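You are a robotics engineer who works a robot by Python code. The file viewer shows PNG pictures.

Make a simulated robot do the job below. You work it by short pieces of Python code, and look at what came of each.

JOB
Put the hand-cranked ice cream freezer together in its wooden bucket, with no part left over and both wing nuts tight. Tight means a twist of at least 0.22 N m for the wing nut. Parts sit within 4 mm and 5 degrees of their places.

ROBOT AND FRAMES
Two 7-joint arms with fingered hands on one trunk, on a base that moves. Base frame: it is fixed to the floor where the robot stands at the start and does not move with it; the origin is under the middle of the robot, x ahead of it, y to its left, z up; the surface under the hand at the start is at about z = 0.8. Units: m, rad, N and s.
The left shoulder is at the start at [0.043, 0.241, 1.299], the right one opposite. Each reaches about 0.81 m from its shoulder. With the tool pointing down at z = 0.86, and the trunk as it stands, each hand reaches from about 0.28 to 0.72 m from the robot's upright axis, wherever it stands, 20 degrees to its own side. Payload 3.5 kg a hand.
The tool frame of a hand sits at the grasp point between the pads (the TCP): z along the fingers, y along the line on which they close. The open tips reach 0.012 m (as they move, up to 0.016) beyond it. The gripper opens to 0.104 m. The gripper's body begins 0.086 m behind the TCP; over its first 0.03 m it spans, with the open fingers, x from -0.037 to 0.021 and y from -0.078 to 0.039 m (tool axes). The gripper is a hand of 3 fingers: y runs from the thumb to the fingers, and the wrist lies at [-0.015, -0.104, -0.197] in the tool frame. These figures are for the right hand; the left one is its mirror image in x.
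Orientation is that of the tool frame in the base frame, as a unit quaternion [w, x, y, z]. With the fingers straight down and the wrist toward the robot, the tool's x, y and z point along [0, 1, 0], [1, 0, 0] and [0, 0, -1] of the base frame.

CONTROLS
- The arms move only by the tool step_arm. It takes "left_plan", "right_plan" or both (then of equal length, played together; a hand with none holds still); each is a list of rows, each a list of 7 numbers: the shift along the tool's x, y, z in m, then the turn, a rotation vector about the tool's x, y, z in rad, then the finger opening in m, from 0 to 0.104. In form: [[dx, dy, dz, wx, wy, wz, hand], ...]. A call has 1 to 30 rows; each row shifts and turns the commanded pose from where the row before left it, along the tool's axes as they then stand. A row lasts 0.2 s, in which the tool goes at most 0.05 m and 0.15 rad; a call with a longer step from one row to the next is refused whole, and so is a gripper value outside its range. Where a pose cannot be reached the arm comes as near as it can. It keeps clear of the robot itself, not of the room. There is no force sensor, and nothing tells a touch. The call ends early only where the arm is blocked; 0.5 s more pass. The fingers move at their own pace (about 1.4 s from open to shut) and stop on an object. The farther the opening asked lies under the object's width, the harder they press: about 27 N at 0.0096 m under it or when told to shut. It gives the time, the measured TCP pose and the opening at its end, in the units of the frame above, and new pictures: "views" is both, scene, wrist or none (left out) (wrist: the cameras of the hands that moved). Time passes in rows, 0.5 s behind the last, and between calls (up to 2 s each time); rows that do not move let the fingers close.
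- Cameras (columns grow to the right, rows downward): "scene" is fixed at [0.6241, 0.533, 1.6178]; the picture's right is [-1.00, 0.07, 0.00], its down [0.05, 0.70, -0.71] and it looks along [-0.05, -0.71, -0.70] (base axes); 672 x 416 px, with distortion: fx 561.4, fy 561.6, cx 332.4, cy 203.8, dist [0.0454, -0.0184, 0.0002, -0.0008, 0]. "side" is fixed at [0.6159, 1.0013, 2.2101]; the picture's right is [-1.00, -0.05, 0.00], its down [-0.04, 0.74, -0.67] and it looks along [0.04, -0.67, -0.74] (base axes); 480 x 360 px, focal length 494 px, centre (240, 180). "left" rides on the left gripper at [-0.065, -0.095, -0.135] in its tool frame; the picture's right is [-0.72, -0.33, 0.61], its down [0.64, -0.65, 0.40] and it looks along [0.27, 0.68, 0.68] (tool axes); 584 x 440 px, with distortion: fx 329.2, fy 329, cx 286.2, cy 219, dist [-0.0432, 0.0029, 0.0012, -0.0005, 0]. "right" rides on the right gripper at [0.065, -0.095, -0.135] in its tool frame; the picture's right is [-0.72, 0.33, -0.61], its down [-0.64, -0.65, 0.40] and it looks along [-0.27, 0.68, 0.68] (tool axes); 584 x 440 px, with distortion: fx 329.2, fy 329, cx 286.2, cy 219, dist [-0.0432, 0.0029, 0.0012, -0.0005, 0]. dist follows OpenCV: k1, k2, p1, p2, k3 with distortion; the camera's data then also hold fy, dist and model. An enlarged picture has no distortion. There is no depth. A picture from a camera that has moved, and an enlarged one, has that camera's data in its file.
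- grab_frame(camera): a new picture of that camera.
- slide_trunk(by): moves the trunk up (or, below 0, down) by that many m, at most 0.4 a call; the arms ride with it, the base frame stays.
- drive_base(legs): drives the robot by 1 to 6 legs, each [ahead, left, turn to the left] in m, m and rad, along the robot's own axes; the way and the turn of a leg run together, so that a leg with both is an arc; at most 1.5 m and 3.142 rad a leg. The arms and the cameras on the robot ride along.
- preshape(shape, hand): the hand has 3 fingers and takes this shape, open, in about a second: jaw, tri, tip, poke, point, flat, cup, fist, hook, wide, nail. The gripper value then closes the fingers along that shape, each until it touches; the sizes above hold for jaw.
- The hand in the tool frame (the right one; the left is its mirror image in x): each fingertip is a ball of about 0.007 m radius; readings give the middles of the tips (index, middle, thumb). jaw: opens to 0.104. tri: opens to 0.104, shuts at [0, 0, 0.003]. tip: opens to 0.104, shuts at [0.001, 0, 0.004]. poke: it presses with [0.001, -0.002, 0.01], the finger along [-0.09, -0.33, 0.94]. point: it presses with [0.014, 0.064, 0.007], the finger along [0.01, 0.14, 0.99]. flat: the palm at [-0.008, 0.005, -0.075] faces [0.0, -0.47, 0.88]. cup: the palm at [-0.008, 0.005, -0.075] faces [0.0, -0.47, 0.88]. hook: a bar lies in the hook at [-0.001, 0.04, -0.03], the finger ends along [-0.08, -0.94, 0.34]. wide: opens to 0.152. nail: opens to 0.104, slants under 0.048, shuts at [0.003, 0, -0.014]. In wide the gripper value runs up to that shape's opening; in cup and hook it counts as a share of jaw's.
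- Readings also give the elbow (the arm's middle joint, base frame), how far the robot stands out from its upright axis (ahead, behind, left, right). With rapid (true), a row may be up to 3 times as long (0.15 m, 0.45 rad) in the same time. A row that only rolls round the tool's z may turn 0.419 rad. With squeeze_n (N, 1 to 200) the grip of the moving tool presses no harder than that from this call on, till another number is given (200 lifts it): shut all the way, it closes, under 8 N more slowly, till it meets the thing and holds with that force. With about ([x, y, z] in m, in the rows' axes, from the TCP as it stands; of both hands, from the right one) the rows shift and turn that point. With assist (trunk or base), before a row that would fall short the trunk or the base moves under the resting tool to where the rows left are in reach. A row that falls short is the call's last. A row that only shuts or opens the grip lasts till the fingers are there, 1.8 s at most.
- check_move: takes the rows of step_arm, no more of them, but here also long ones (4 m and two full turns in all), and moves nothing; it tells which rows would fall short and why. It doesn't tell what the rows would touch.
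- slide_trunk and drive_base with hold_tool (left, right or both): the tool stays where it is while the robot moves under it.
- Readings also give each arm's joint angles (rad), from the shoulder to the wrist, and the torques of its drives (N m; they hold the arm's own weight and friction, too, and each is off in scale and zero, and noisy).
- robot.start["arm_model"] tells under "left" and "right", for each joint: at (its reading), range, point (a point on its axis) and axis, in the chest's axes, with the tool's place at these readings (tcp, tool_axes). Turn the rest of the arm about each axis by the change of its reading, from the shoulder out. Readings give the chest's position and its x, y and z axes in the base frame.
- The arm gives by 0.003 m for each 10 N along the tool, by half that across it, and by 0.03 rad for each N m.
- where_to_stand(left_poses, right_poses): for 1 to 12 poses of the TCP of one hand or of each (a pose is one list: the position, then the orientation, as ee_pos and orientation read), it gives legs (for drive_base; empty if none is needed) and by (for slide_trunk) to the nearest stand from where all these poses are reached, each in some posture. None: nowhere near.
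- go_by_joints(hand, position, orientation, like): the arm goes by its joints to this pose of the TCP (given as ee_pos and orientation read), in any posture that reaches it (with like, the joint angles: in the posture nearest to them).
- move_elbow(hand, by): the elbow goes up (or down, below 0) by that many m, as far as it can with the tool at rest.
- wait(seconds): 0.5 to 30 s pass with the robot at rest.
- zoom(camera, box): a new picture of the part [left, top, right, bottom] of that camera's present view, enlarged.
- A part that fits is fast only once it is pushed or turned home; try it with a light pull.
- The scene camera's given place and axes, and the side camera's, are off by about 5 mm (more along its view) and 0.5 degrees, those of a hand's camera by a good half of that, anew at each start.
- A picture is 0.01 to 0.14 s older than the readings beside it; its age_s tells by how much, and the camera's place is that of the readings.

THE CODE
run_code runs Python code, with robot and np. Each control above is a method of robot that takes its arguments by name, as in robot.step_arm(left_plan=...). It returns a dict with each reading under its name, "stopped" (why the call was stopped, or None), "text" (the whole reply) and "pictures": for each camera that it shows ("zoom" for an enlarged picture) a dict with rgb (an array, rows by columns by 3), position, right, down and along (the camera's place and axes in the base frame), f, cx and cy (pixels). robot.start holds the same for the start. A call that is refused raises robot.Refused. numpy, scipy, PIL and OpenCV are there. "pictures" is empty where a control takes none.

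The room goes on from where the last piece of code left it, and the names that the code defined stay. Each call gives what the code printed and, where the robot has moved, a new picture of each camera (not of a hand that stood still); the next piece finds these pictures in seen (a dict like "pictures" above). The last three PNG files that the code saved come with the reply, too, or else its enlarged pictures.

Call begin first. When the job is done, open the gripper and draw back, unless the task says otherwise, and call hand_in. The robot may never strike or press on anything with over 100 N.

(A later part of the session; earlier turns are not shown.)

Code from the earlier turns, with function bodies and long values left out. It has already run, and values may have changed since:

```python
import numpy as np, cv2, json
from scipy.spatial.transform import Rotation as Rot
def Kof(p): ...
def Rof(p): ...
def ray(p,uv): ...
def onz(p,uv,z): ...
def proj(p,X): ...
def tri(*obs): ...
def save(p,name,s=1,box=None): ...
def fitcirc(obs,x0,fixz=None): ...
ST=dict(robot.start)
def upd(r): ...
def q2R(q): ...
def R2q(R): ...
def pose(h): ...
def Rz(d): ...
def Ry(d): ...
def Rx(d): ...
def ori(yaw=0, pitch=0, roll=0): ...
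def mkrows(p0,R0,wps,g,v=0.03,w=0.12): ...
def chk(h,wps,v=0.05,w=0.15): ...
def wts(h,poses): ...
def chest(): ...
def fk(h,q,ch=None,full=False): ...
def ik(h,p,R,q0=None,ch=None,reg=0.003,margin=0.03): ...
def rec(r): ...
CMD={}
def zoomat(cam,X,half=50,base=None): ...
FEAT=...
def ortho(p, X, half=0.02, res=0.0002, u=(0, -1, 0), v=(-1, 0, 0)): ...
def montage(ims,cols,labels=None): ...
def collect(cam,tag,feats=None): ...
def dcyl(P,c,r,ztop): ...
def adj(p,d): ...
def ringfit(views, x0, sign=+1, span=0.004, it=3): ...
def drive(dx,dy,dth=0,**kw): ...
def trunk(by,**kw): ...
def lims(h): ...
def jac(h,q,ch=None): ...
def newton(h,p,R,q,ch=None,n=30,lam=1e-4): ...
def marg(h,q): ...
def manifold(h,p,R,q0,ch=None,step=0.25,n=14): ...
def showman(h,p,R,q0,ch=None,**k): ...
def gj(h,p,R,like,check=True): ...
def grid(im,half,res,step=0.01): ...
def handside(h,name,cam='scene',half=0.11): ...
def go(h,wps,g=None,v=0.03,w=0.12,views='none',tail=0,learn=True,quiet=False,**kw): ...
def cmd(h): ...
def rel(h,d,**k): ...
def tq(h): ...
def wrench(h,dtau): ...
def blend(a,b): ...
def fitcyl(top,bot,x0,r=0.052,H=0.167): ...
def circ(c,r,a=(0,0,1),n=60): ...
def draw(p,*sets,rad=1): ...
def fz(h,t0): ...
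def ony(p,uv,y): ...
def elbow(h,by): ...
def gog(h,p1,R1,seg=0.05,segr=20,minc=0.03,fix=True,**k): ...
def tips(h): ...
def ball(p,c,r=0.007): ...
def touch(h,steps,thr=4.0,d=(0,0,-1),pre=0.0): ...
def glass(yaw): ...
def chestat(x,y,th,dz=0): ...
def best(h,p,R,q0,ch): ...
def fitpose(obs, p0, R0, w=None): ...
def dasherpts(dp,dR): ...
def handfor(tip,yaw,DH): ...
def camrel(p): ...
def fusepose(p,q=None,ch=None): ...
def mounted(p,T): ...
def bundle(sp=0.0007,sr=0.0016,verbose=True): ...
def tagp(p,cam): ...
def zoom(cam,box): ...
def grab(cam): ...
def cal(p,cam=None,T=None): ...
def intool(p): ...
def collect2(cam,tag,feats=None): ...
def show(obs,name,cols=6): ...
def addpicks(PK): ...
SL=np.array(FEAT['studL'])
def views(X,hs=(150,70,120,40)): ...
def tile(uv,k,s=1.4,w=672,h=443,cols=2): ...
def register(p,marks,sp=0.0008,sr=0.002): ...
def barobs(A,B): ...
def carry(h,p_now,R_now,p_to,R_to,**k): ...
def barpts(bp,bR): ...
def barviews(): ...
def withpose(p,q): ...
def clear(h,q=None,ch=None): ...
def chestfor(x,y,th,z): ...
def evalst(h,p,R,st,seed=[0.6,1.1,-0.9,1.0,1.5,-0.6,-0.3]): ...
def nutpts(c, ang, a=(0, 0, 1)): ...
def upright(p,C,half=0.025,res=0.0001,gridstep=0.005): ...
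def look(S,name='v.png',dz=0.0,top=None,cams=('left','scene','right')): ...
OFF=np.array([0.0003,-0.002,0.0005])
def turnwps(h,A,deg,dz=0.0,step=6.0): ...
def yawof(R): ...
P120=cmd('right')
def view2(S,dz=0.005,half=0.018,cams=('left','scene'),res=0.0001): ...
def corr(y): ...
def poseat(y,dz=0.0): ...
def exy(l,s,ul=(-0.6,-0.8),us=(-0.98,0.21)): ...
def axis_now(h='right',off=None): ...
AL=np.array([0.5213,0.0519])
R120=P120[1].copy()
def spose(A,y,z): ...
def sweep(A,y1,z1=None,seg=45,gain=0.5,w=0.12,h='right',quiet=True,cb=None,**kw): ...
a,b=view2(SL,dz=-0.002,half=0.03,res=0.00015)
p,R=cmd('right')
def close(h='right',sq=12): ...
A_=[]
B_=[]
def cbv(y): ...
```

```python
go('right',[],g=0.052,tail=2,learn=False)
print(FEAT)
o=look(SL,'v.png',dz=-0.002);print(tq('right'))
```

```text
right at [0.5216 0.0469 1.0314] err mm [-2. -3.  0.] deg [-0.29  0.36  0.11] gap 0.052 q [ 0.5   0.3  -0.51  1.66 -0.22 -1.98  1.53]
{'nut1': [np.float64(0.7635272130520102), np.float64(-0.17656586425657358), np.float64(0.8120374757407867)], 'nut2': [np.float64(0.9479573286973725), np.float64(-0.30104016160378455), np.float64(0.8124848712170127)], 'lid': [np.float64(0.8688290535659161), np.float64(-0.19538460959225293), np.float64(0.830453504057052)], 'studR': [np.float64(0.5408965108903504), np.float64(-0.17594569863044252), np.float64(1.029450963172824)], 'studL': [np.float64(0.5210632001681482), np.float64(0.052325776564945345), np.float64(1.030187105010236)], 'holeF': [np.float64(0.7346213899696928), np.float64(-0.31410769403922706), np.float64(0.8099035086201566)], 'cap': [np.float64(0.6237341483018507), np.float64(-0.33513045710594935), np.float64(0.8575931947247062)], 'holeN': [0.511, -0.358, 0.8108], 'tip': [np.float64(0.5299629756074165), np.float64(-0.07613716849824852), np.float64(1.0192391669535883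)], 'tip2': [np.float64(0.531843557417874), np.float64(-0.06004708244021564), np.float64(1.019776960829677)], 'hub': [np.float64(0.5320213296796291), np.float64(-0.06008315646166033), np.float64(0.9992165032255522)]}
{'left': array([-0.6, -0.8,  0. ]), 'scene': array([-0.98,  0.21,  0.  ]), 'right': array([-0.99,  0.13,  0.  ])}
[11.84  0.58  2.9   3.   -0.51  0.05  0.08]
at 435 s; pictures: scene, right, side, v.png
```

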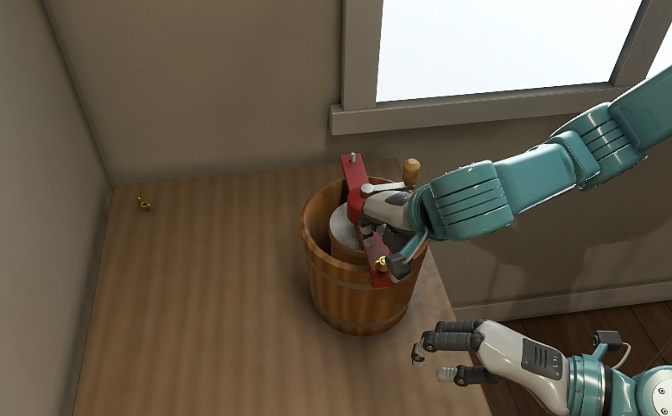

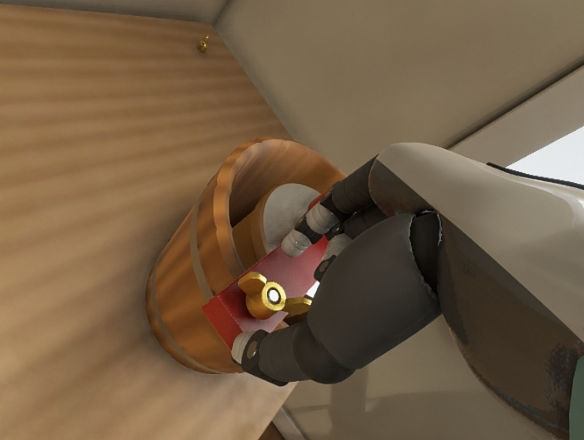

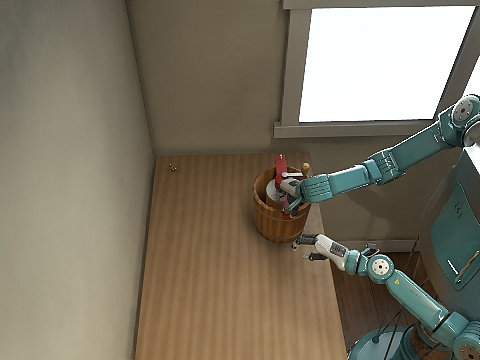

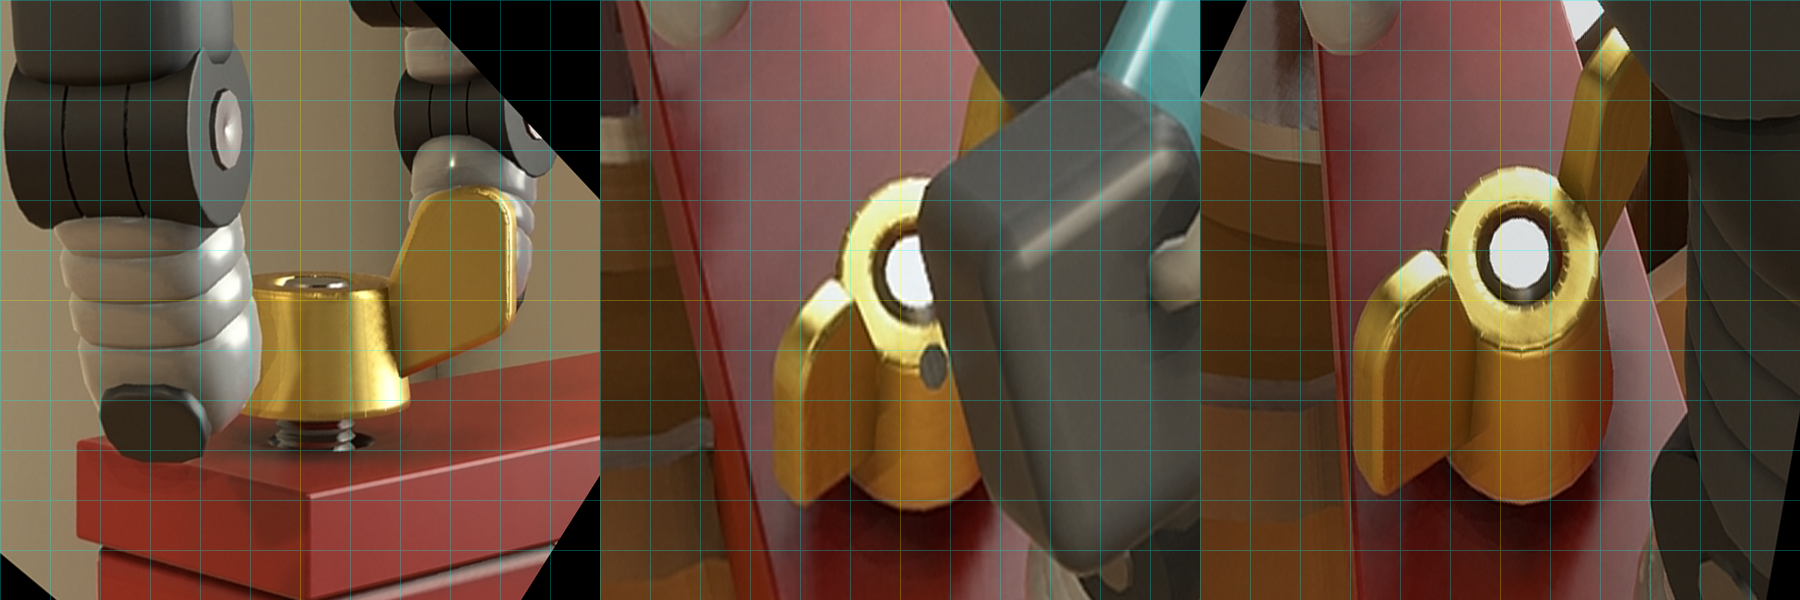

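```python
AL=AL+exy(1.4,1.7)[:2];SL=np.array(SL)+exy(1.4,1.7);print(AL,SL)
CMD['right']=None
go('right',[spose(AL,-64,1.033)],v=0.004,learn=True)
print(chk('right',[spose(AL,y,1.033) for y in np.arange(-56,151,8)]))
BASE=[]
def cbb(y): BASE.append((y,tq('right')))
cbb(-64)
sweep(AL,136,1.033,seg=25,gain=0.3,cb=cbb)
sweep(AL,100,1.033,seg=40,gain=0.3,cb=cbb)
go('right',[],g=0.019,tail=2,learn=False,squeeze_n=30)
print(ST['right_fingertips'])
o=look(SL,'v.png',dz=-0.002);print(tq('right'))
```

```text
[0.5195 0.0515] [0.5192 0.0519 1.0302]
right at [0.5203 0.0501 1.0332] err mm [0.2 0.5 0.1] deg [-0.24  0.2   0.11] gap 0.052 q [ 0.51  0.3  -0.51  1.66 -0.23 -1.99  1.53]
every row is in reach
right fingertips at the last pose, as now bent (base frame): [[0.492, 0.072, 1.03], [0.528, 0.058, 1.08], [0.546, 0.033, 1.029]]
 -39.0 err [ 0.1  0.8 -0.2] [ 0.  -0.2  0. ] gap 0.0522 tq [ 9.68  1.74  4.04  3.15 -0.55  0.16  0.14]
 -14.0 err [0.4 0.1 0.8] [ 0.1 -0.3  0.1] gap 0.0522 tq [ 8.89  4.31  5.5   3.05 -0.34  0.44  0.12]
  11.0 err [ 0.8 -0.5  0.7] [-0.2 -0.2  0.1] gap 0.0522 tq [ 8.59  5.81  6.4   2.65 -0.25  0.56  0.11]
  36.0 err [ 1.1 -0.7  0.9] [-0.3 -0.3 -0.2] gap 0.0522 tq [9.41 6.57 7.05 2.5  0.11 0.52 0.14]
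  61.0 err [0.3 0.6 0.6] [ 0.4 -0.1  0.2] gap 0.0522 tq [11.01  5.48  6.84  1.94  0.37  0.35  0.08]
  86.0 err [-0.3 -0.5  1. ] [ 0.2 -0.2  0.1] gap 0.0522 tq [12.49  4.45  5.72  1.82  0.49  0.05  0.13]
 111.0 err [ 0.1 -0.2  0.1] [0.3 0.2 0.1] gap 0.0522 tq [14.28  3.1   4.72  1.74  0.54 -0.23  0.06]
 136.0 err [-0.7 -0.9 -0.3] [ 0.  -0.1 -0.1] gap 0.0522 tq [15.78  1.97  3.58  1.43  0.35 -0.51  0.12]
 100.0 err [-0.   1.5  0.2] [-0.1 -0.  -0.3] gap 0.0522 tq [12.78  4.1   5.41  1.94  0.52 -0.01  0.07]
right at [0.5191 0.0547 1.033 ] err mm [-0.3  0.7 -0.1] deg [-0.08  0.08 -0.14] gap 0.0186 q [ 0.82  0.7  -0.73  1.14  1.62 -1.48 -1.43]
[[0.0012, 0.0161, 0.0047], [-0.0085, -0.0038, -0.0475], [0.0002, -0.0187, 0.0035]]
{'left': array([-0.61, -0.79,  0.  ]), 'scene': array([-0.98,  0.21,  0.  ]), 'right': array([ 0.92, -0.4 ,  0.  ])}
[13.2   4.05  5.59  2.18  0.6  -0.03  0.12]
at 449 s; pictures: scene, right, side, v.png
```

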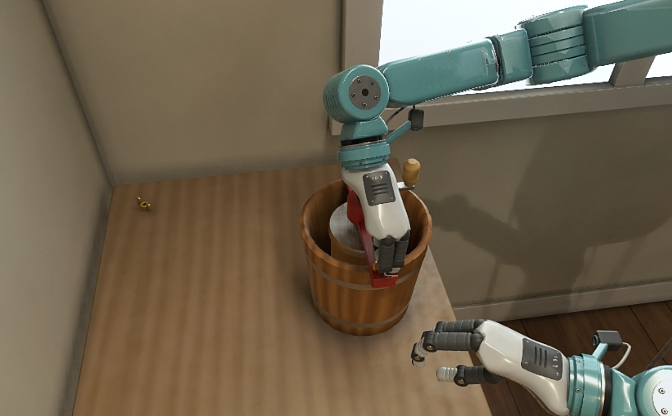

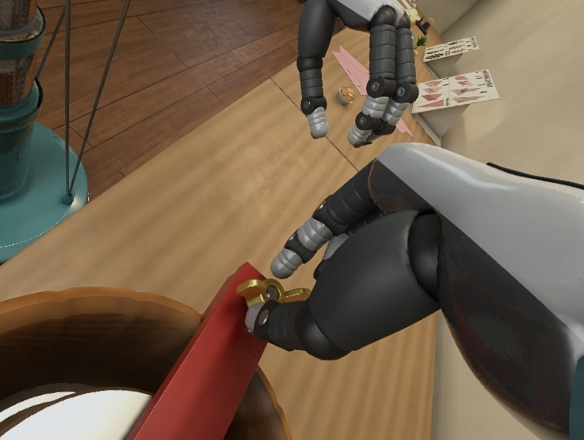

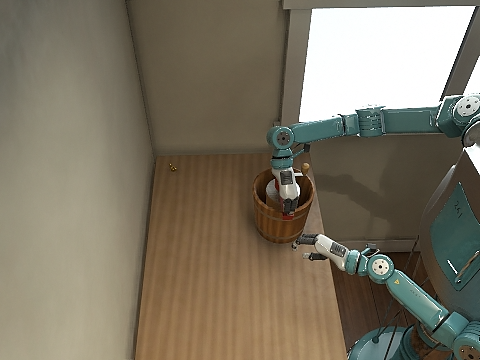

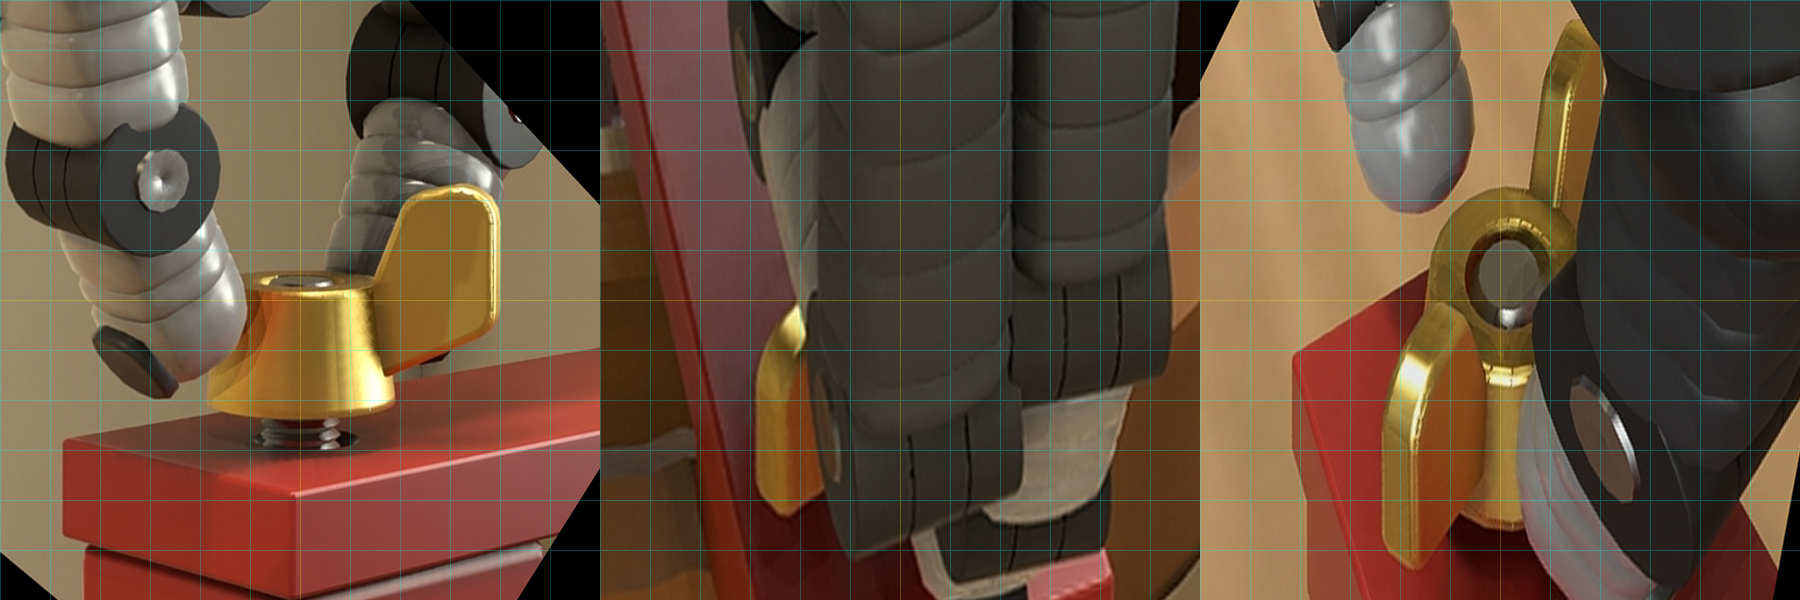

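```python
OFF=np.array([0.0006,-0.0015,0.0005])
def base_at(y):
    B=sorted(BASE,key=lambda b:b[0]);Y=np.array([b[0] for b in B]);T=np.array([b[1] for b in B])
    return np.array([np.polyval(np.polyfit(Y/100,T[:,j],min(5,len(Y)-2)),y/100) for j in range(7)])
LASTW=None
def cbw(y,lim=0.15,flim=5.5,pic=True):
    global LASTW
    W=wrench('right',tq('right')-base_at(y));R=pose('right')[1];LASTW=W
    print('        F tool',(R.T@W[:3]).round(1),'M',W[3:].round(2))
    if pic:
        a,b=view2(SL,dz=-0.006);A_.append(a);B_.append(b)
    return -W[5]>lim or np.linalg.norm(W[:2])>flim
A_=[];B_=[]
sweep(AL,-64,1.0326,seg=42,gain=0.2,cb=cbw)
save(montage(A_+B_,len(A_)),'v.png')
```

```text
59.0 err [ 0.  -0.9 -0.5] [ 0.3  0.2 -0.1] gap 0.02 tq [10.42  5.74  7.28  2.    0.53  0.66  0.1 ]
        F tool [ 0.2 -1.6  0.5] M [ 0.67 -0.4  -0.02]
  18.0 err [0.1 0.5 0.3] [ 0.1  0.2 -0.2] gap 0.0191 tq [10.14  6.18  7.17  1.81 -0.49  0.45  0.03]
        F tool [-0.3  6.9  0.3] M [-0.68  1.09 -0.02]
at 453 s; pictures: scene, right, side, v.png
```

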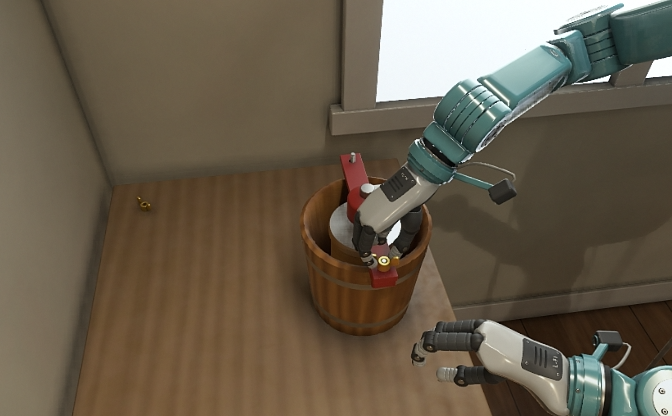

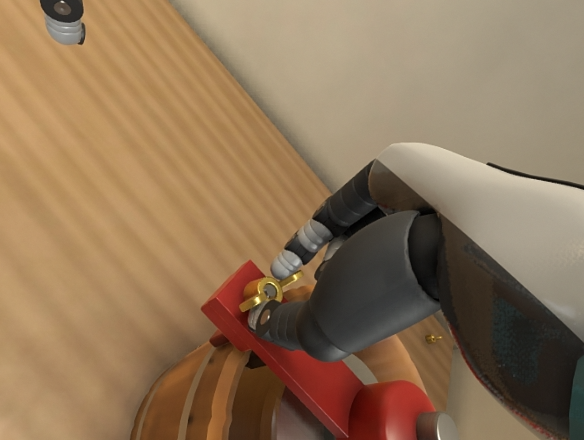

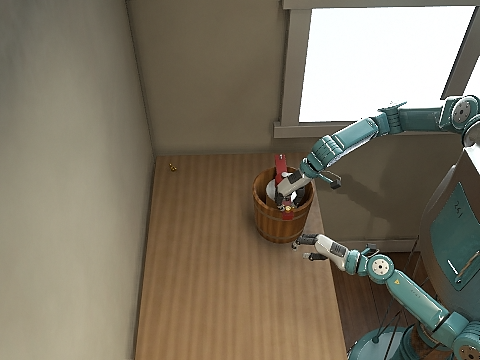

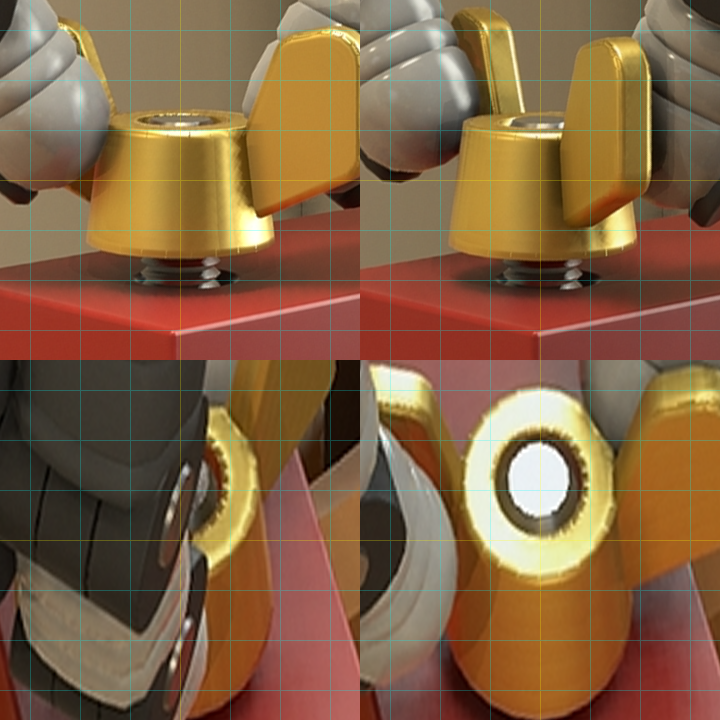

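```python
SIG=np.array([0.5,0.35,0.3,0.2,0.07,0.07,0.03])
def wrench2(h,dtau,cov=False):
    J=jac(h,ST[h+'_joint angles'])[0]
    A=np.vstack([J.T/SIG[:,None],np.diag([0,0,0,1/0.06,1/0.06,0])]);b=np.r_[dtau/SIG,np.zeros(6)]
    x=np.linalg.lstsq(A,b,rcond=None)[0]
    if cov: return x,np.sqrt(np.diag(np.linalg.inv(A.T@A)))
    return x
print(wrench2('right',tq('right')-base_at(18),True))
def cbw(y,lim=0.15,flim=5.5,pic=True):
    global LASTW
    W=wrench2('right',tq('right')-base_at(y));R=pose('right')[1];LASTW=W
    print('        F tool',(R.T@W[:3]).round(1),'M',W[3:].round(2))
    if pic:
        a,b=view2(SL,dz=-0.006);A_.append(a);B_.append(b)
    return -W[5]>lim or np.linalg.norm(W[:2])>flim
A_=[];B_=[]
sweep(AL,-64,1.0326,seg=42,gain=0.2,cb=cbw)
save(montage(A_+B_,len(A_)),'v.png')
```

```text
(array([ 1.7724, -1.1529, -0.8011, -0.0189,  0.0229,  0.0286]), array([0.6134, 0.4282, 0.7365, 0.0573, 0.0586, 0.052 ]))
 -23.0 err [-0.1 -1.4  0.4] [-0.  -0.1 -0.3] gap 0.0156 tq [ 9.6   3.54  5.33  2.6  -0.67 -0.01  0.12]
        F tool [-1.4  0.2 -0.2] M [-0.01  0.02 -0.07]
 -64.0 err [ 0.2 -0.3 -0.9] [ 0.   0.  -0.1] gap 0.0151 tq [11.15  1.24  3.19  2.66 -0.72 -0.21  0.12]
        F tool [-0.7  1.3  0.6] M [ 0.01  0.01 -0.05]
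at 457 s; pictures: scene, right, side, v.png
```

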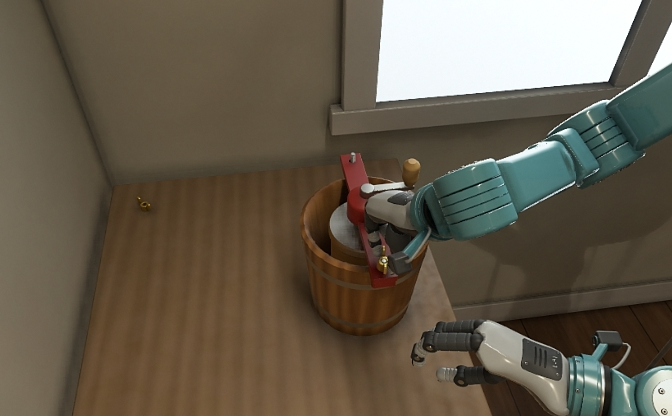

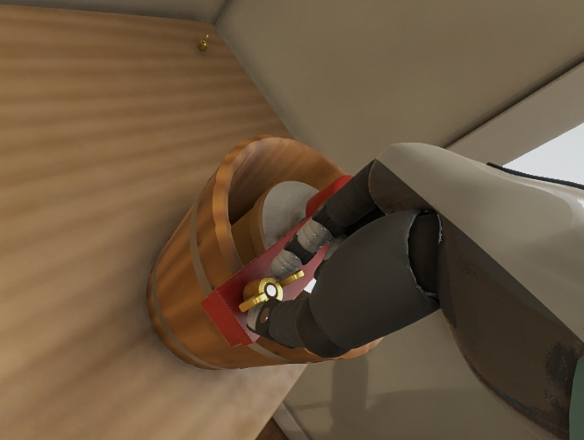

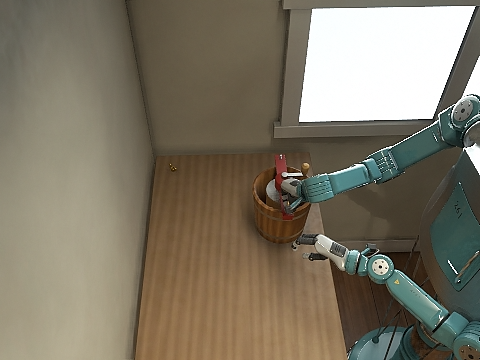

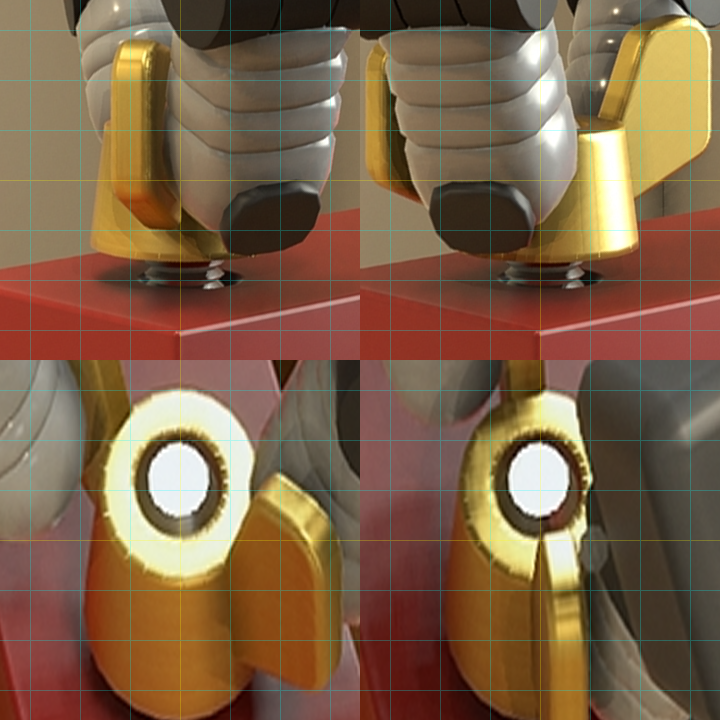

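```python
def stroke(A,y0,y1,z0,z1,seg=40,g=0.019):
    go('right',[],g=0.052,tail=2,learn=False,quiet=True)
    a,b=view2(SL,dz=-0.006);A_.append(a);B_.append(b)
    if not sweep(A,y0,z0,seg=50,gain=0.35,cb=cbb): return False
    go('right',[],g=g,tail=2,learn=False,quiet=True);print('gap',ST['right_finger_gap'],ST['right_fingertips']);cbw(y0,pic=False)
    return sweep(A,y1,z1,seg=seg,gain=0.2,cb=lambda y:cbw(y,lim=0.17,pic=False))
A_=[];B_=[]
for z in (1.0325,1.032):
    if not stroke(AL,138,-64,z,z-0.0005): break
a,b=view2(SL,dz=-0.006);A_.append(a);B_.append(b)
save(montage(A_+B_,len(A_)),'v.png')
```

```text
-23.6 err [-1.3 -0.2 -1. ] [-0.2 -0.   0.1] gap 0.0499 tq [ 9.17  3.78  5.34  2.96 -0.4   0.32  0.12]
  16.8 err [ 1.  -0.2  0.3] [ 0.1 -0.2 -0.1] gap 0.0499 tq [ 9.69  5.92  6.08  2.02 -0.13  0.63  0.09]
  57.2 err [ 0.9 -0.2  0.9] [-0.  -0.2  0.1] gap 0.0499 tq [10.16  5.61  7.29  1.98  0.23  0.58  0.11]
  97.6 err [-2.3 -0.3  1.3] [ 0.2 -0.1  0.2] gap 0.0499 tq [12.93  4.79  5.63  2.28  0.47  0.01  0.13]
 138.0 err [1.3 0.6 0.3] [-0.1  0.   0. ] gap 0.0499 tq [15.97  1.63  3.45  1.38  0.32 -0.52  0.1 ]
gap 0.0179 [[0.0012, 0.0118, 0.0027], [-0.0094, -0.0033, -0.0535], [0.0007, -0.0151, 0.0021]]
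        F tool [-0.2  0.8  0.4] M [-0.01 -0.01 -0.02]
 104.3 err [1.  1.4 0.4] [-0.2 -0.   0. ] gap 0.0206 tq [12.88  4.02  5.55  2.    0.6  -0.03  0.12]
        F tool [-0.1  0.1 -0.2] M [ 0.02 -0.01 -0.06]
  70.7 err [ 0.3  0.3 -0.1] [0.2 0.1 0.2] gap 0.0203 tq [10.89  4.94  7.28  1.95  0.7   0.33  0.11]
        F tool [ 0.4  0.3 -0.9] M [0.05 0.01 0.05]
  37.0 err [-1.  -0.2 -0.2] [-0.3  0.1  0. ] gap 0.0164 tq [8.9  4.87 6.44 2.22 0.46 0.73 0.14]
        F tool [1.5 1.7 2.1] M [0.03 0.02 0.05]
   3.3 err [ 0.3 -0.3 -1.4] [ 0.1 -0.3 -0. ] gap 0.0203 tq [ 9.33  5.2   6.36  1.91 -0.33  0.29  0.02]
        F tool [-1.   0.3  1. ] M [-0.01  0.03  0.04]
 -30.3 err [-1.7  1.5  0.3] [ 0.3 -0.3 -0.2] gap 0.0216 tq [10.17  2.57  4.53  2.96 -0.53 -0.02  0.11]
        F tool [-0.9 -0.6 -0.7] M [-0.03  0.01 -0.04]
 -64.0 err [ 0.3  0.4 -0.4] [-0.1  0.2 -0.1] gap 0.0152 tq [11.84  1.11  3.13  2.82 -0.49  0.11  0.06]
        F tool [0.5 0.9 1. ] M [0.04 0.02 0.07]
 -23.6 err [ 0.5  0.8 -0.4] [-0.5  0.  -0.2] gap 0.0523 tq [10.22  3.07  5.35  2.54 -0.51  0.21  0.12]
  16.8 err [ 1.6 -0.1  1.1] [ 0.2 -0.3 -0.3] gap 0.0523 tq [ 8.74  5.96  6.85  2.26 -0.12  0.62  0.1 ]
  57.2 err [ 0.4  0.1 -0.3] [-0.1 -0.1  0.2] gap 0.0523 tq [11.13  5.44  7.32  1.65  0.37  0.4   0.08]
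  97.6 err [0.8 1.8 1.3] [ 0.  -0.2  0.1] gap 0.0523 tq [13.01  4.09  5.68  1.49  0.51 -0.07  0.09]
 138.0 err [-4.5  0.4 -0.5] [ 0.4  0.4 -0.1] gap 0.0523 tq [16.09  1.7   3.66  1.32  0.34 -0.53  0.05]
gap 0.0174 [[-0.0001, 0.0154, 0.0038], [-0.008, -0.0039, -0.0481], [0.0, -0.0192, 0.003]]
        F tool [-0.2  1.2 -0.1] M [ 0.01 -0.01 -0.03]
 104.3 err [-0.7 -0.9 -0. ] [-0.3 -0.   0.1] gap 0.0205 tq [12.56  3.62  5.23  1.56  0.61 -0.22  0.11]
        F tool [0.6 0.4 0.6] M [ 0.04  0.   -0.02]
  70.7 err [-0.8 -1.3 -1.8] [-0.1  0.1 -0.1] gap 0.0196 tq [11.77  4.3   6.69  1.78  0.7   0.42  0.11]
        F tool [0.1 1.3 0.3] M [0.04 0.02 0.03]
  37.0 err [-0.8  0.4  1.8] [-0.2  0.   0. ] gap 0.0138 tq [9.94 6.06 7.51 1.89 0.15 0.98 0.09]
        F tool [-0.4  1.9  0.3] M [0.05 0.02 0.05]
   3.3 err [-1.1  1.   1.4] [ 0.   0.  -0.1] gap 0.0158 tq [ 9.38  5.22  6.87  2.66 -0.35  0.76  0.09]
        F tool [ 0.2  1.  -0.5] M [0.01 0.01 0.05]
 -30.3 err [0.4 1.  0.3] [-0.1 -0.  -0.2] gap 0.0193 tq [ 9.3   3.59  5.07  2.49 -0.34  0.19  0.1 ]
        F tool [-0.3  0.6  1.4] M [0.05 0.02 0.05]
 -64.0 err [ 0.3 -0.4 -0.9] [ 0.1 -0.1 -0.1] gap 0.0181 tq [12.    1.75  3.66  2.76 -0.66 -0.16  0.06]
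        F tool [-0.6  1.6  0.1] M [0.05 0.04 0.04]
at 501 s; pictures: scene, side, v.png
```

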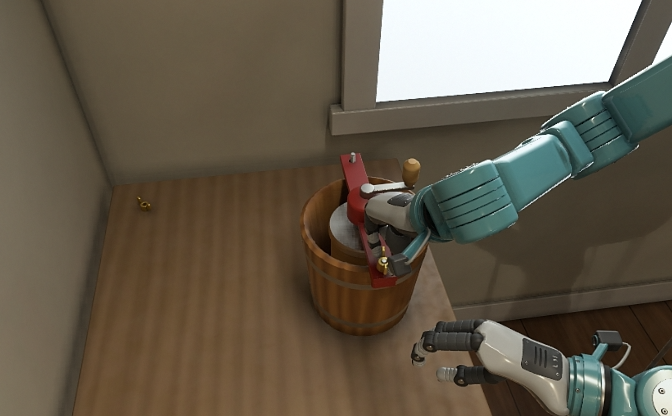

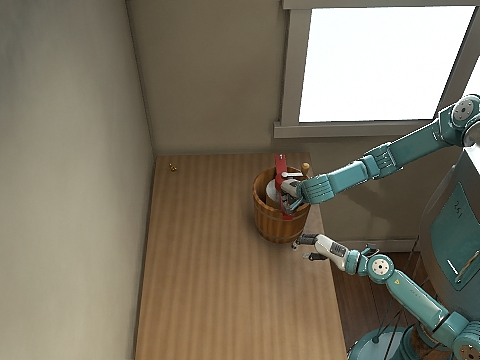

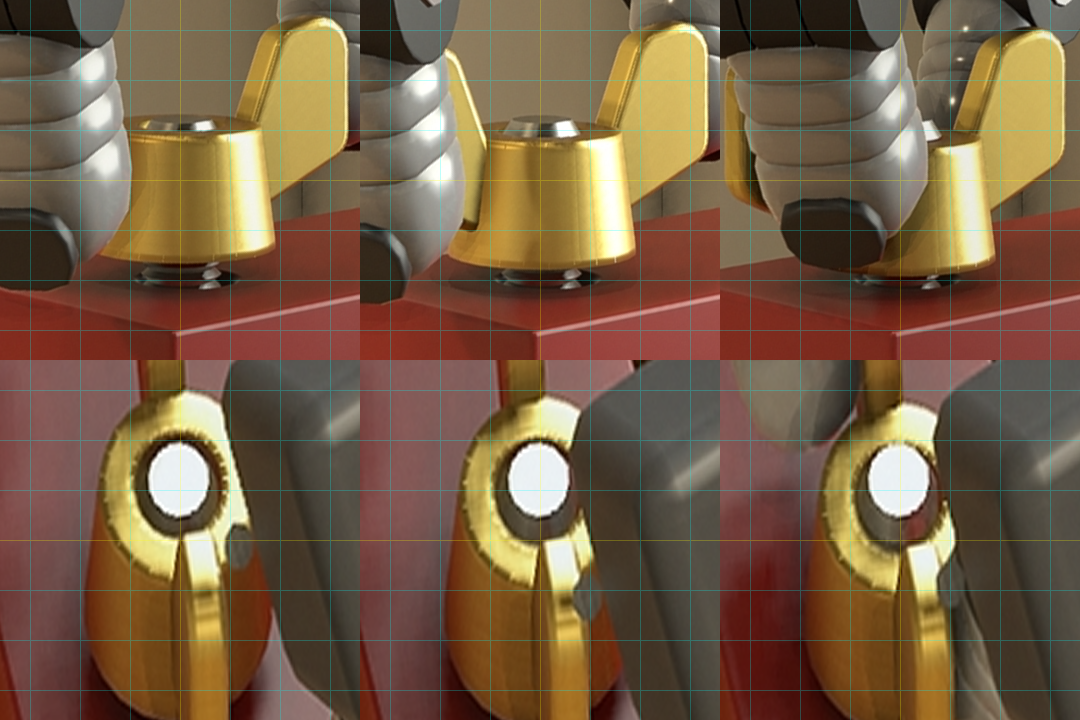

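```python
A_=[];B_=[]
ok=stroke(AL,138,-64,1.0315,1.031,seg=35)
if ok: ok=stroke(AL,138,-64,1.031,1.0305,seg=17)
a,b=view2(SL,dz=-0.006);A_.append(a);B_.append(b)
save(montage(A_+B_,len(A_)),'v.png');print(ok)
```

```text
-23.6 err [-0.9 -0.6 -0.5] [-0.3  0.2  0.2] gap 0.0518 tq [ 9.37  4.06  5.62  2.86 -0.42  0.35  0.07]
  16.8 err [-0.2  0.1  0.4] [ 0.3  0.  -0.2] gap 0.0518 tq [ 9.67  5.34  6.72  1.92 -0.21  0.44  0.13]
  57.2 err [ 1.7  0.7 -0.2] [ 0.1 -0.3 -0.2] gap 0.0518 tq [10.98  5.62  7.27  1.78  0.25  0.44  0.13]
  97.6 err [-0.2  1.4 -0.6] [ 0.2 -0.2  0.2] gap 0.0518 tq [13.45  3.9   5.62  1.58  0.49 -0.1   0.12]
 138.0 err [-1.1  0.6  0.5] [ 0.1  0.  -0.5] gap 0.0518 tq [15.51  1.52  3.89  1.71  0.42 -0.37  0.12]
gap 0.0188 [[0.0005, 0.011, 0.0022], [-0.0089, -0.0041, -0.0548], [0.0005, -0.016, 0.0018]]
        F tool [-0.   2.6  1.3] M [ 0.02 -0.01 -0.02]
 104.3 err [0.2 1.3 0.4] [-0.1  0.   0. ] gap 0.0202 tq [12.75  3.82  5.54  1.52  0.72 -0.33  0.11]
        F tool [ 0.9  0.1 -0.5] M [0.05 0.   0.  ]
  70.7 err [1.5 0.3 1.5] [0.  0.2 0.2] gap 0.0196 tq [10.63  5.27  6.7   2.08  0.76  0.11  0.11]
        F tool [ 1.4 -0.2 -0.7] M [ 0.04 -0.    0.06]
  37.0 err [-0.5 -0.3  0. ] [-0.1 -0.3  0. ] gap 0.0173 tq [9.48 6.08 7.49 2.36 0.24 0.93 0.09]
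        F tool [ 0.4  1.  -0.6] M [ 0.04 -0.    0.08]
   3.3 err [-0.2 -1.  -1.2] [ 0.2 -0.3 -0.2] gap 0.0186 tq [ 8.82  4.89  6.46  2.3  -0.33  0.29  0.11]
        F tool [-0.5 -0.4 -0. ] M [-0.03  0.   -0.06]
 -30.3 err [-1.6  1.3 -0.1] [0.3 0.2 0.1] gap 0.019 tq [10.75  2.49  4.88  2.44 -0.56  0.26  0.15]
        F tool [0.5 1.  1. ] M [-0.02  0.02 -0.05]
 -64.0 err [-1.   0.2 -0.1] [-0.5  0.4 -0.1] gap 0.0189 tq [11.53  0.59  3.2   2.61 -0.44 -0.18  0.03]
        F tool [-0.7  0.4  0.8] M [0.02 0.04 0.04]
 -23.6 err [-2.1  0.4 -0.6] [-0.4 -0.  -0.1] gap 0.0519 tq [ 9.26  3.92  5.59  3.11 -0.4   0.26  0.09]
  16.8 err [ 0.3  0.6 -0.1] [-0.2 -0.1 -0. ] gap 0.0519 tq [ 9.31  6.07  6.86  2.27 -0.16  0.56  0.14]
  57.2 err [1.  2.7 1.3] [ 0.5 -0.1 -0.1] gap 0.0519 tq [10.99  5.43  7.03  1.81  0.24  0.39  0.12]
  97.6 err [-1.1 -0.3  0.9] [ 0.2 -0.1 -0. ] gap 0.0519 tq [12.85  3.7   5.76  1.98  0.48  0.09  0.13]
 138.0 err [ 0.3  1.3 -0.1] [-0.3  0.1 -0.2] gap 0.0519 tq [16.05  1.44  3.57  1.36  0.32 -0.44  0.08]
gap 0.0193 [[-0.0003, 0.0166, 0.0037], [-0.0092, -0.0036, -0.0473], [-0.0001, -0.0177, 0.0029]]
        F tool [-0.3  0.6  0.5] M [-0.   -0.01 -0.02]
 121.2 err [0.2 0.4 0.4] [-0.3 -0.1  0. ] gap 0.0193 tq [14.2   3.11  5.26  1.84  0.52 -0.17  0.13]
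        F tool [-0.5 -0.3 -0.8] M [ 0.02 -0.01 -0.08]
 104.3 err [ 1.1 -0.1 -1.4] [-0.1  0.1  0. ] gap 0.0208 tq [13.05  3.97  5.86  1.69  0.66 -0.21  0.09]
        F tool [ 0.4 -0.2 -1. ] M [ 0.04 -0.    0.01]
  87.5 err [-0.4 -1.3  1.3] [ 0.   0.3 -0. ] gap 0.0157 tq [12.12  4.98  7.05  2.12  0.76  0.25  0.09]
        F tool [-0.2  0.  -1.9] M [ 0.04 -0.02  0.01]
  70.7 err [-0.4 -1.2  1.2] [ 0.2  0.  -0.1] gap 0.0192 tq [10.79  6.1   7.32  1.9   0.48  0.52  0.07]
        F tool [-0.6 -0.2 -1.1] M [ 0.04 -0.02  0.02]
  53.8 err [-1.3 -0.7  0.5] [ 0.1 -0.  -0.3] gap 0.0192 tq [10.64  5.28  6.87  1.6   0.39  0.44  0.08]
        F tool [0.1 0.5 0.8] M [0.03 0.02 0.07]
  37.0 err [ 0.8 -0.5 -1.1] [ 0.  -0.4 -0.4] gap 0.0188 tq [ 9.1   6.62  7.27  2.   -0.02  0.67  0.13]
        F tool [-0.4  0.2 -0.1] M [ 0.01 -0.02 -0.03]
  20.2 err [ 0.4 -0.5 -0.8] [ 0.3  0.1 -0.2] gap 0.0183 tq [ 8.7   5.34  6.87  2.48 -0.06  0.44  0.14]
        F tool [ 0.4 -0.7 -0.2] M [-0.03 -0.01 -0.05]
   3.3 err [ 0.4 -0.  -1.4] [ 0.2  0.  -0.1] gap 0.0183 tq [ 9.04  4.92  6.78  2.74 -0.46  0.45  0.13]
        F tool [-0.2 -0.2 -1.2] M [-0.04 -0.01 -0.06]
 -13.5 err [0.3 0.3 0.5] [-0.1  0.1 -0.2] gap 0.0185 tq [ 9.66  3.15  6.13  2.97 -0.41  0.56  0.18]
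        F tool [ 1.1  0.4 -0.4] M [-0.02  0.01 -0.06]
 -30.3 err [0.8 1.7 0.7] [ 0.1  0.1 -0.2] gap 0.0185 tq [10.89  2.15  5.19  2.78 -0.47  0.51  0.19]
        F tool [1.6 1.  0.8] M [-0.01  0.03 -0.04]
 -47.2 err [-0.2  1.2  0.6] [ 0.1 -0.  -0.1] gap 0.0185 tq [11.28  1.93  4.61  2.83 -0.68  0.12  0.06]
        F tool [0.  1.4 0.1] M [0.01 0.03 0.08]
 -64.0 err [ 0.1  0.9 -0.1] [-0.2 -0.  -0.2] gap 0.0188 tq [11.7   0.57  4.01  2.74 -0.48 -0.14  0.14]
        F tool [-0.2  0.5  0.3] M [ 0.05  0.05 -0.08]
True
at 549 s; pictures: scene, side, v.png
```

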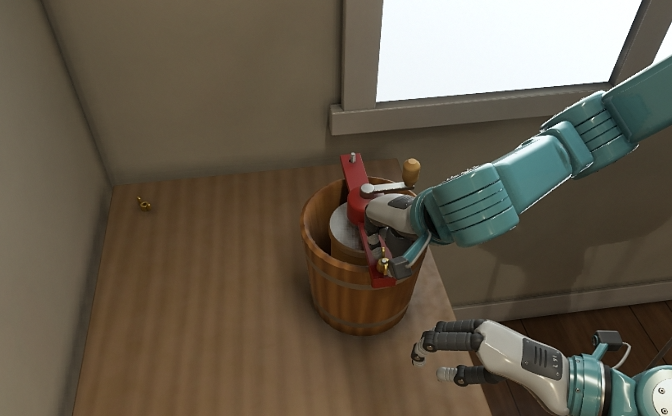

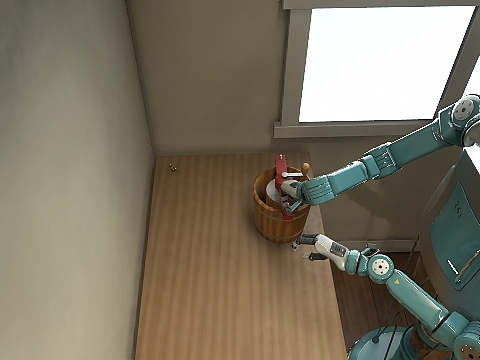

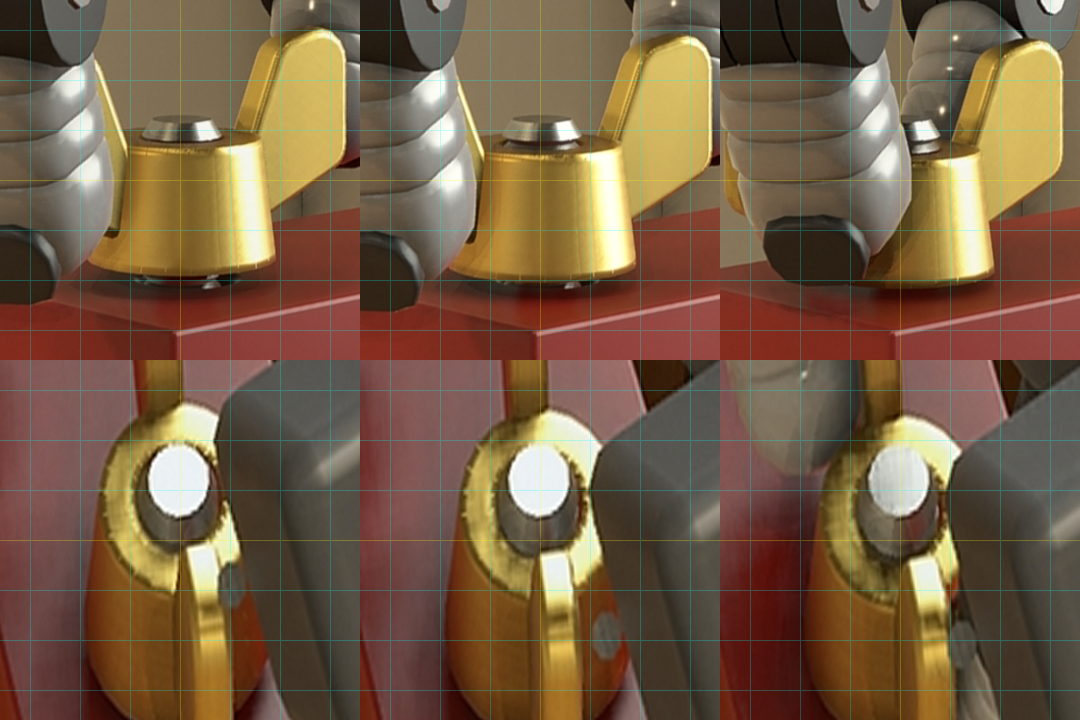

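```python
A_=[];B_=[]
ok=stroke(AL,138,-64,1.0305,1.030,seg=14)
a,b=view2(SL,dz=-0.006);A_.append(a);B_.append(b)
save(montage(A_+B_,len(A_)),'v.png');print(ok)
```

```text
-23.6 err [0.3 1.5 0.8] [-0.  -0.1  0.2] gap 0.05 tq [10.35  3.99  5.58  2.7  -0.42  0.32  0.07]
  16.8 err [ 0.2  0.2 -0. ] [-0.4 -0.3 -0.1] gap 0.05 tq [ 9.54  5.18  6.72  2.02 -0.17  0.62  0.09]
  57.2 err [-1.1  1.8 -1.1] [ 0.1 -0.3 -0.1] gap 0.05 tq [11.14  5.6   7.27  1.57  0.33  0.39  0.07]
  97.6 err [ 0.   1.  -0.9] [-0.1 -0.2  0.1] gap 0.05 tq [13.4   4.65  5.89  1.87  0.46  0.02  0.14]
 138.0 err [ 0.2  0.6 -0.2] [-0.1  0.3 -0.3] gap 0.05 tq [16.13  1.36  3.38  1.3   0.34 -0.54  0.05]
gap 0.0183 [[0.0, 0.0168, 0.004], [-0.0076, -0.0025, -0.0471], [0.0001, -0.0233, 0.0045]]
        F tool [-0.3 -0.1 -0.6] M [ 0.05 -0.01 -0.12]
 124.5 err [ 0.8 -0.7  0.4] [ 0.1  0.3 -0.2] gap 0.0199 tq [14.6   2.91  4.88  1.37  0.42 -0.24  0.1 ]
        F tool [-0.3 -0.6 -0.4] M [ 0.04  0.   -0.05]
 111.1 err [ 0.3 -0.4  0.5] [-0.   0.3  0. ] gap 0.0195 tq [13.96  2.75  5.24  1.6   0.64 -0.38  0.07]
        F tool [ 0.4  0.5 -0.4] M [0.02 0.02 0.07]
  97.6 err [1.4 0.2 1.7] [-0.1 -0.1  0.1] gap 0.0172 tq [12.76  4.25  6.56  1.86  0.69  0.15  0.1 ]
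        F tool [-0.6  0.1 -1.1] M [ 0.04 -0.01 -0.02]
  84.1 err [-0.5  0.3  0.9] [-0.1 -0.1 -0.1] gap 0.0182 tq [10.29  4.34  5.68  2.28  0.76 -0.08  0.23]
        F tool [1.9 1.  1.1] M [ 0.01 -0.02 -0.09]
  70.7 err [ 0.4 -0.  -1. ] [ 0.1 -0.1 -0. ] gap 0.0187 tq [10.05  5.12  6.41  2.08  0.75  0.01  0.15]
        F tool [ 1.9 -0.1  0. ] M [ 0.04 -0.01  0.02]
  57.2 err [ 0.5  0.2 -0.8] [0. 0. 0.] gap 0.0167 tq [9.9  5.97 6.98 1.89 0.53 0.44 0.11]
        F tool [ 0.6 -0.2 -0.2] M [ 0.05 -0.01  0.03]
  43.7 err [ 0.4  0.8 -0.8] [-0.   0.3 -0.1] gap 0.0164 tq [9.44 5.04 7.09 2.11 0.26 0.62 0.18]
        F tool [0.7 1.2 1.1] M [-0.   -0.   -0.06]
  30.3 err [-1.6 -0.5  2. ] [ 0.  -0.1 -0.3] gap 0.0163 tq [9.02 6.21 7.13 2.36 0.09 0.47 0.16]
        F tool [ 0.4 -1.3 -1.1] M [-0.   -0.01 -0.06]
  16.8 err [-1.8 -0.9  1.8] [ 0.2 -0.1 -0.2] gap 0.0163 tq [ 8.51  6.13  7.15  1.74 -0.43  0.11  0.07]
        F tool [-1.7 -1.1 -0.2] M [-0.03 -0.01 -0.07]
   3.3 err [ 0.4 -0.1  0.3] [ 0.1 -0.  -0.3] gap 0.0167 tq [ 9.6   4.99  6.28  2.22 -0.31  0.16  0.09]
        F tool [-0.8 -1.  -0.4] M [-0.04  0.01 -0.06]
 -10.1 err [-0.7  1.3 -1. ] [ 0.3 -0.1 -0.1] gap 0.0167 tq [ 9.48  4.3   5.82  2.1  -0.44  0.14  0.15]
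        F tool [-0.6  0.2  0.8] M [-0.03  0.01 -0.12]
 -23.6 err [-0.6  0.2 -0.3] [-0.  -0.1 -0.2] gap 0.0163 tq [ 9.86  3.73  4.95  2.21 -0.46 -0.2   0.02]
        F tool [-1.8 -0.4  0.5] M [-0.03  0.02 -0.02]
 -37.1 err [-0.1 -0.4 -0.1] [ 0.1 -0.1 -0.1] gap 0.0157 tq [10.67  3.08  4.89  2.23 -0.59 -0.16  0.01]
        F tool [-1.4  1.1  0.8] M [0.   0.03 0.04]
 -50.5 err [ 0.9 -1.2  1.1] [-0.3 -0.  -0.1] gap 0.0157 tq [10.7   1.98  3.98  2.35 -0.55 -0.53  0.05]
        F tool [-2.3  0.6  0.5] M [-0.    0.02 -0.05]
 -64.0 err [1.2 0.5 2.6] [-0.2  0.1 -0.4] gap 0.0156 tq [11.74  0.42  3.28  2.71 -0.38 -0.11  0.13]
        F tool [-0.1  0.   0.8] M [ 0.03  0.04 -0.07]
True
at 577 s; pictures: scene, side, v.png
```

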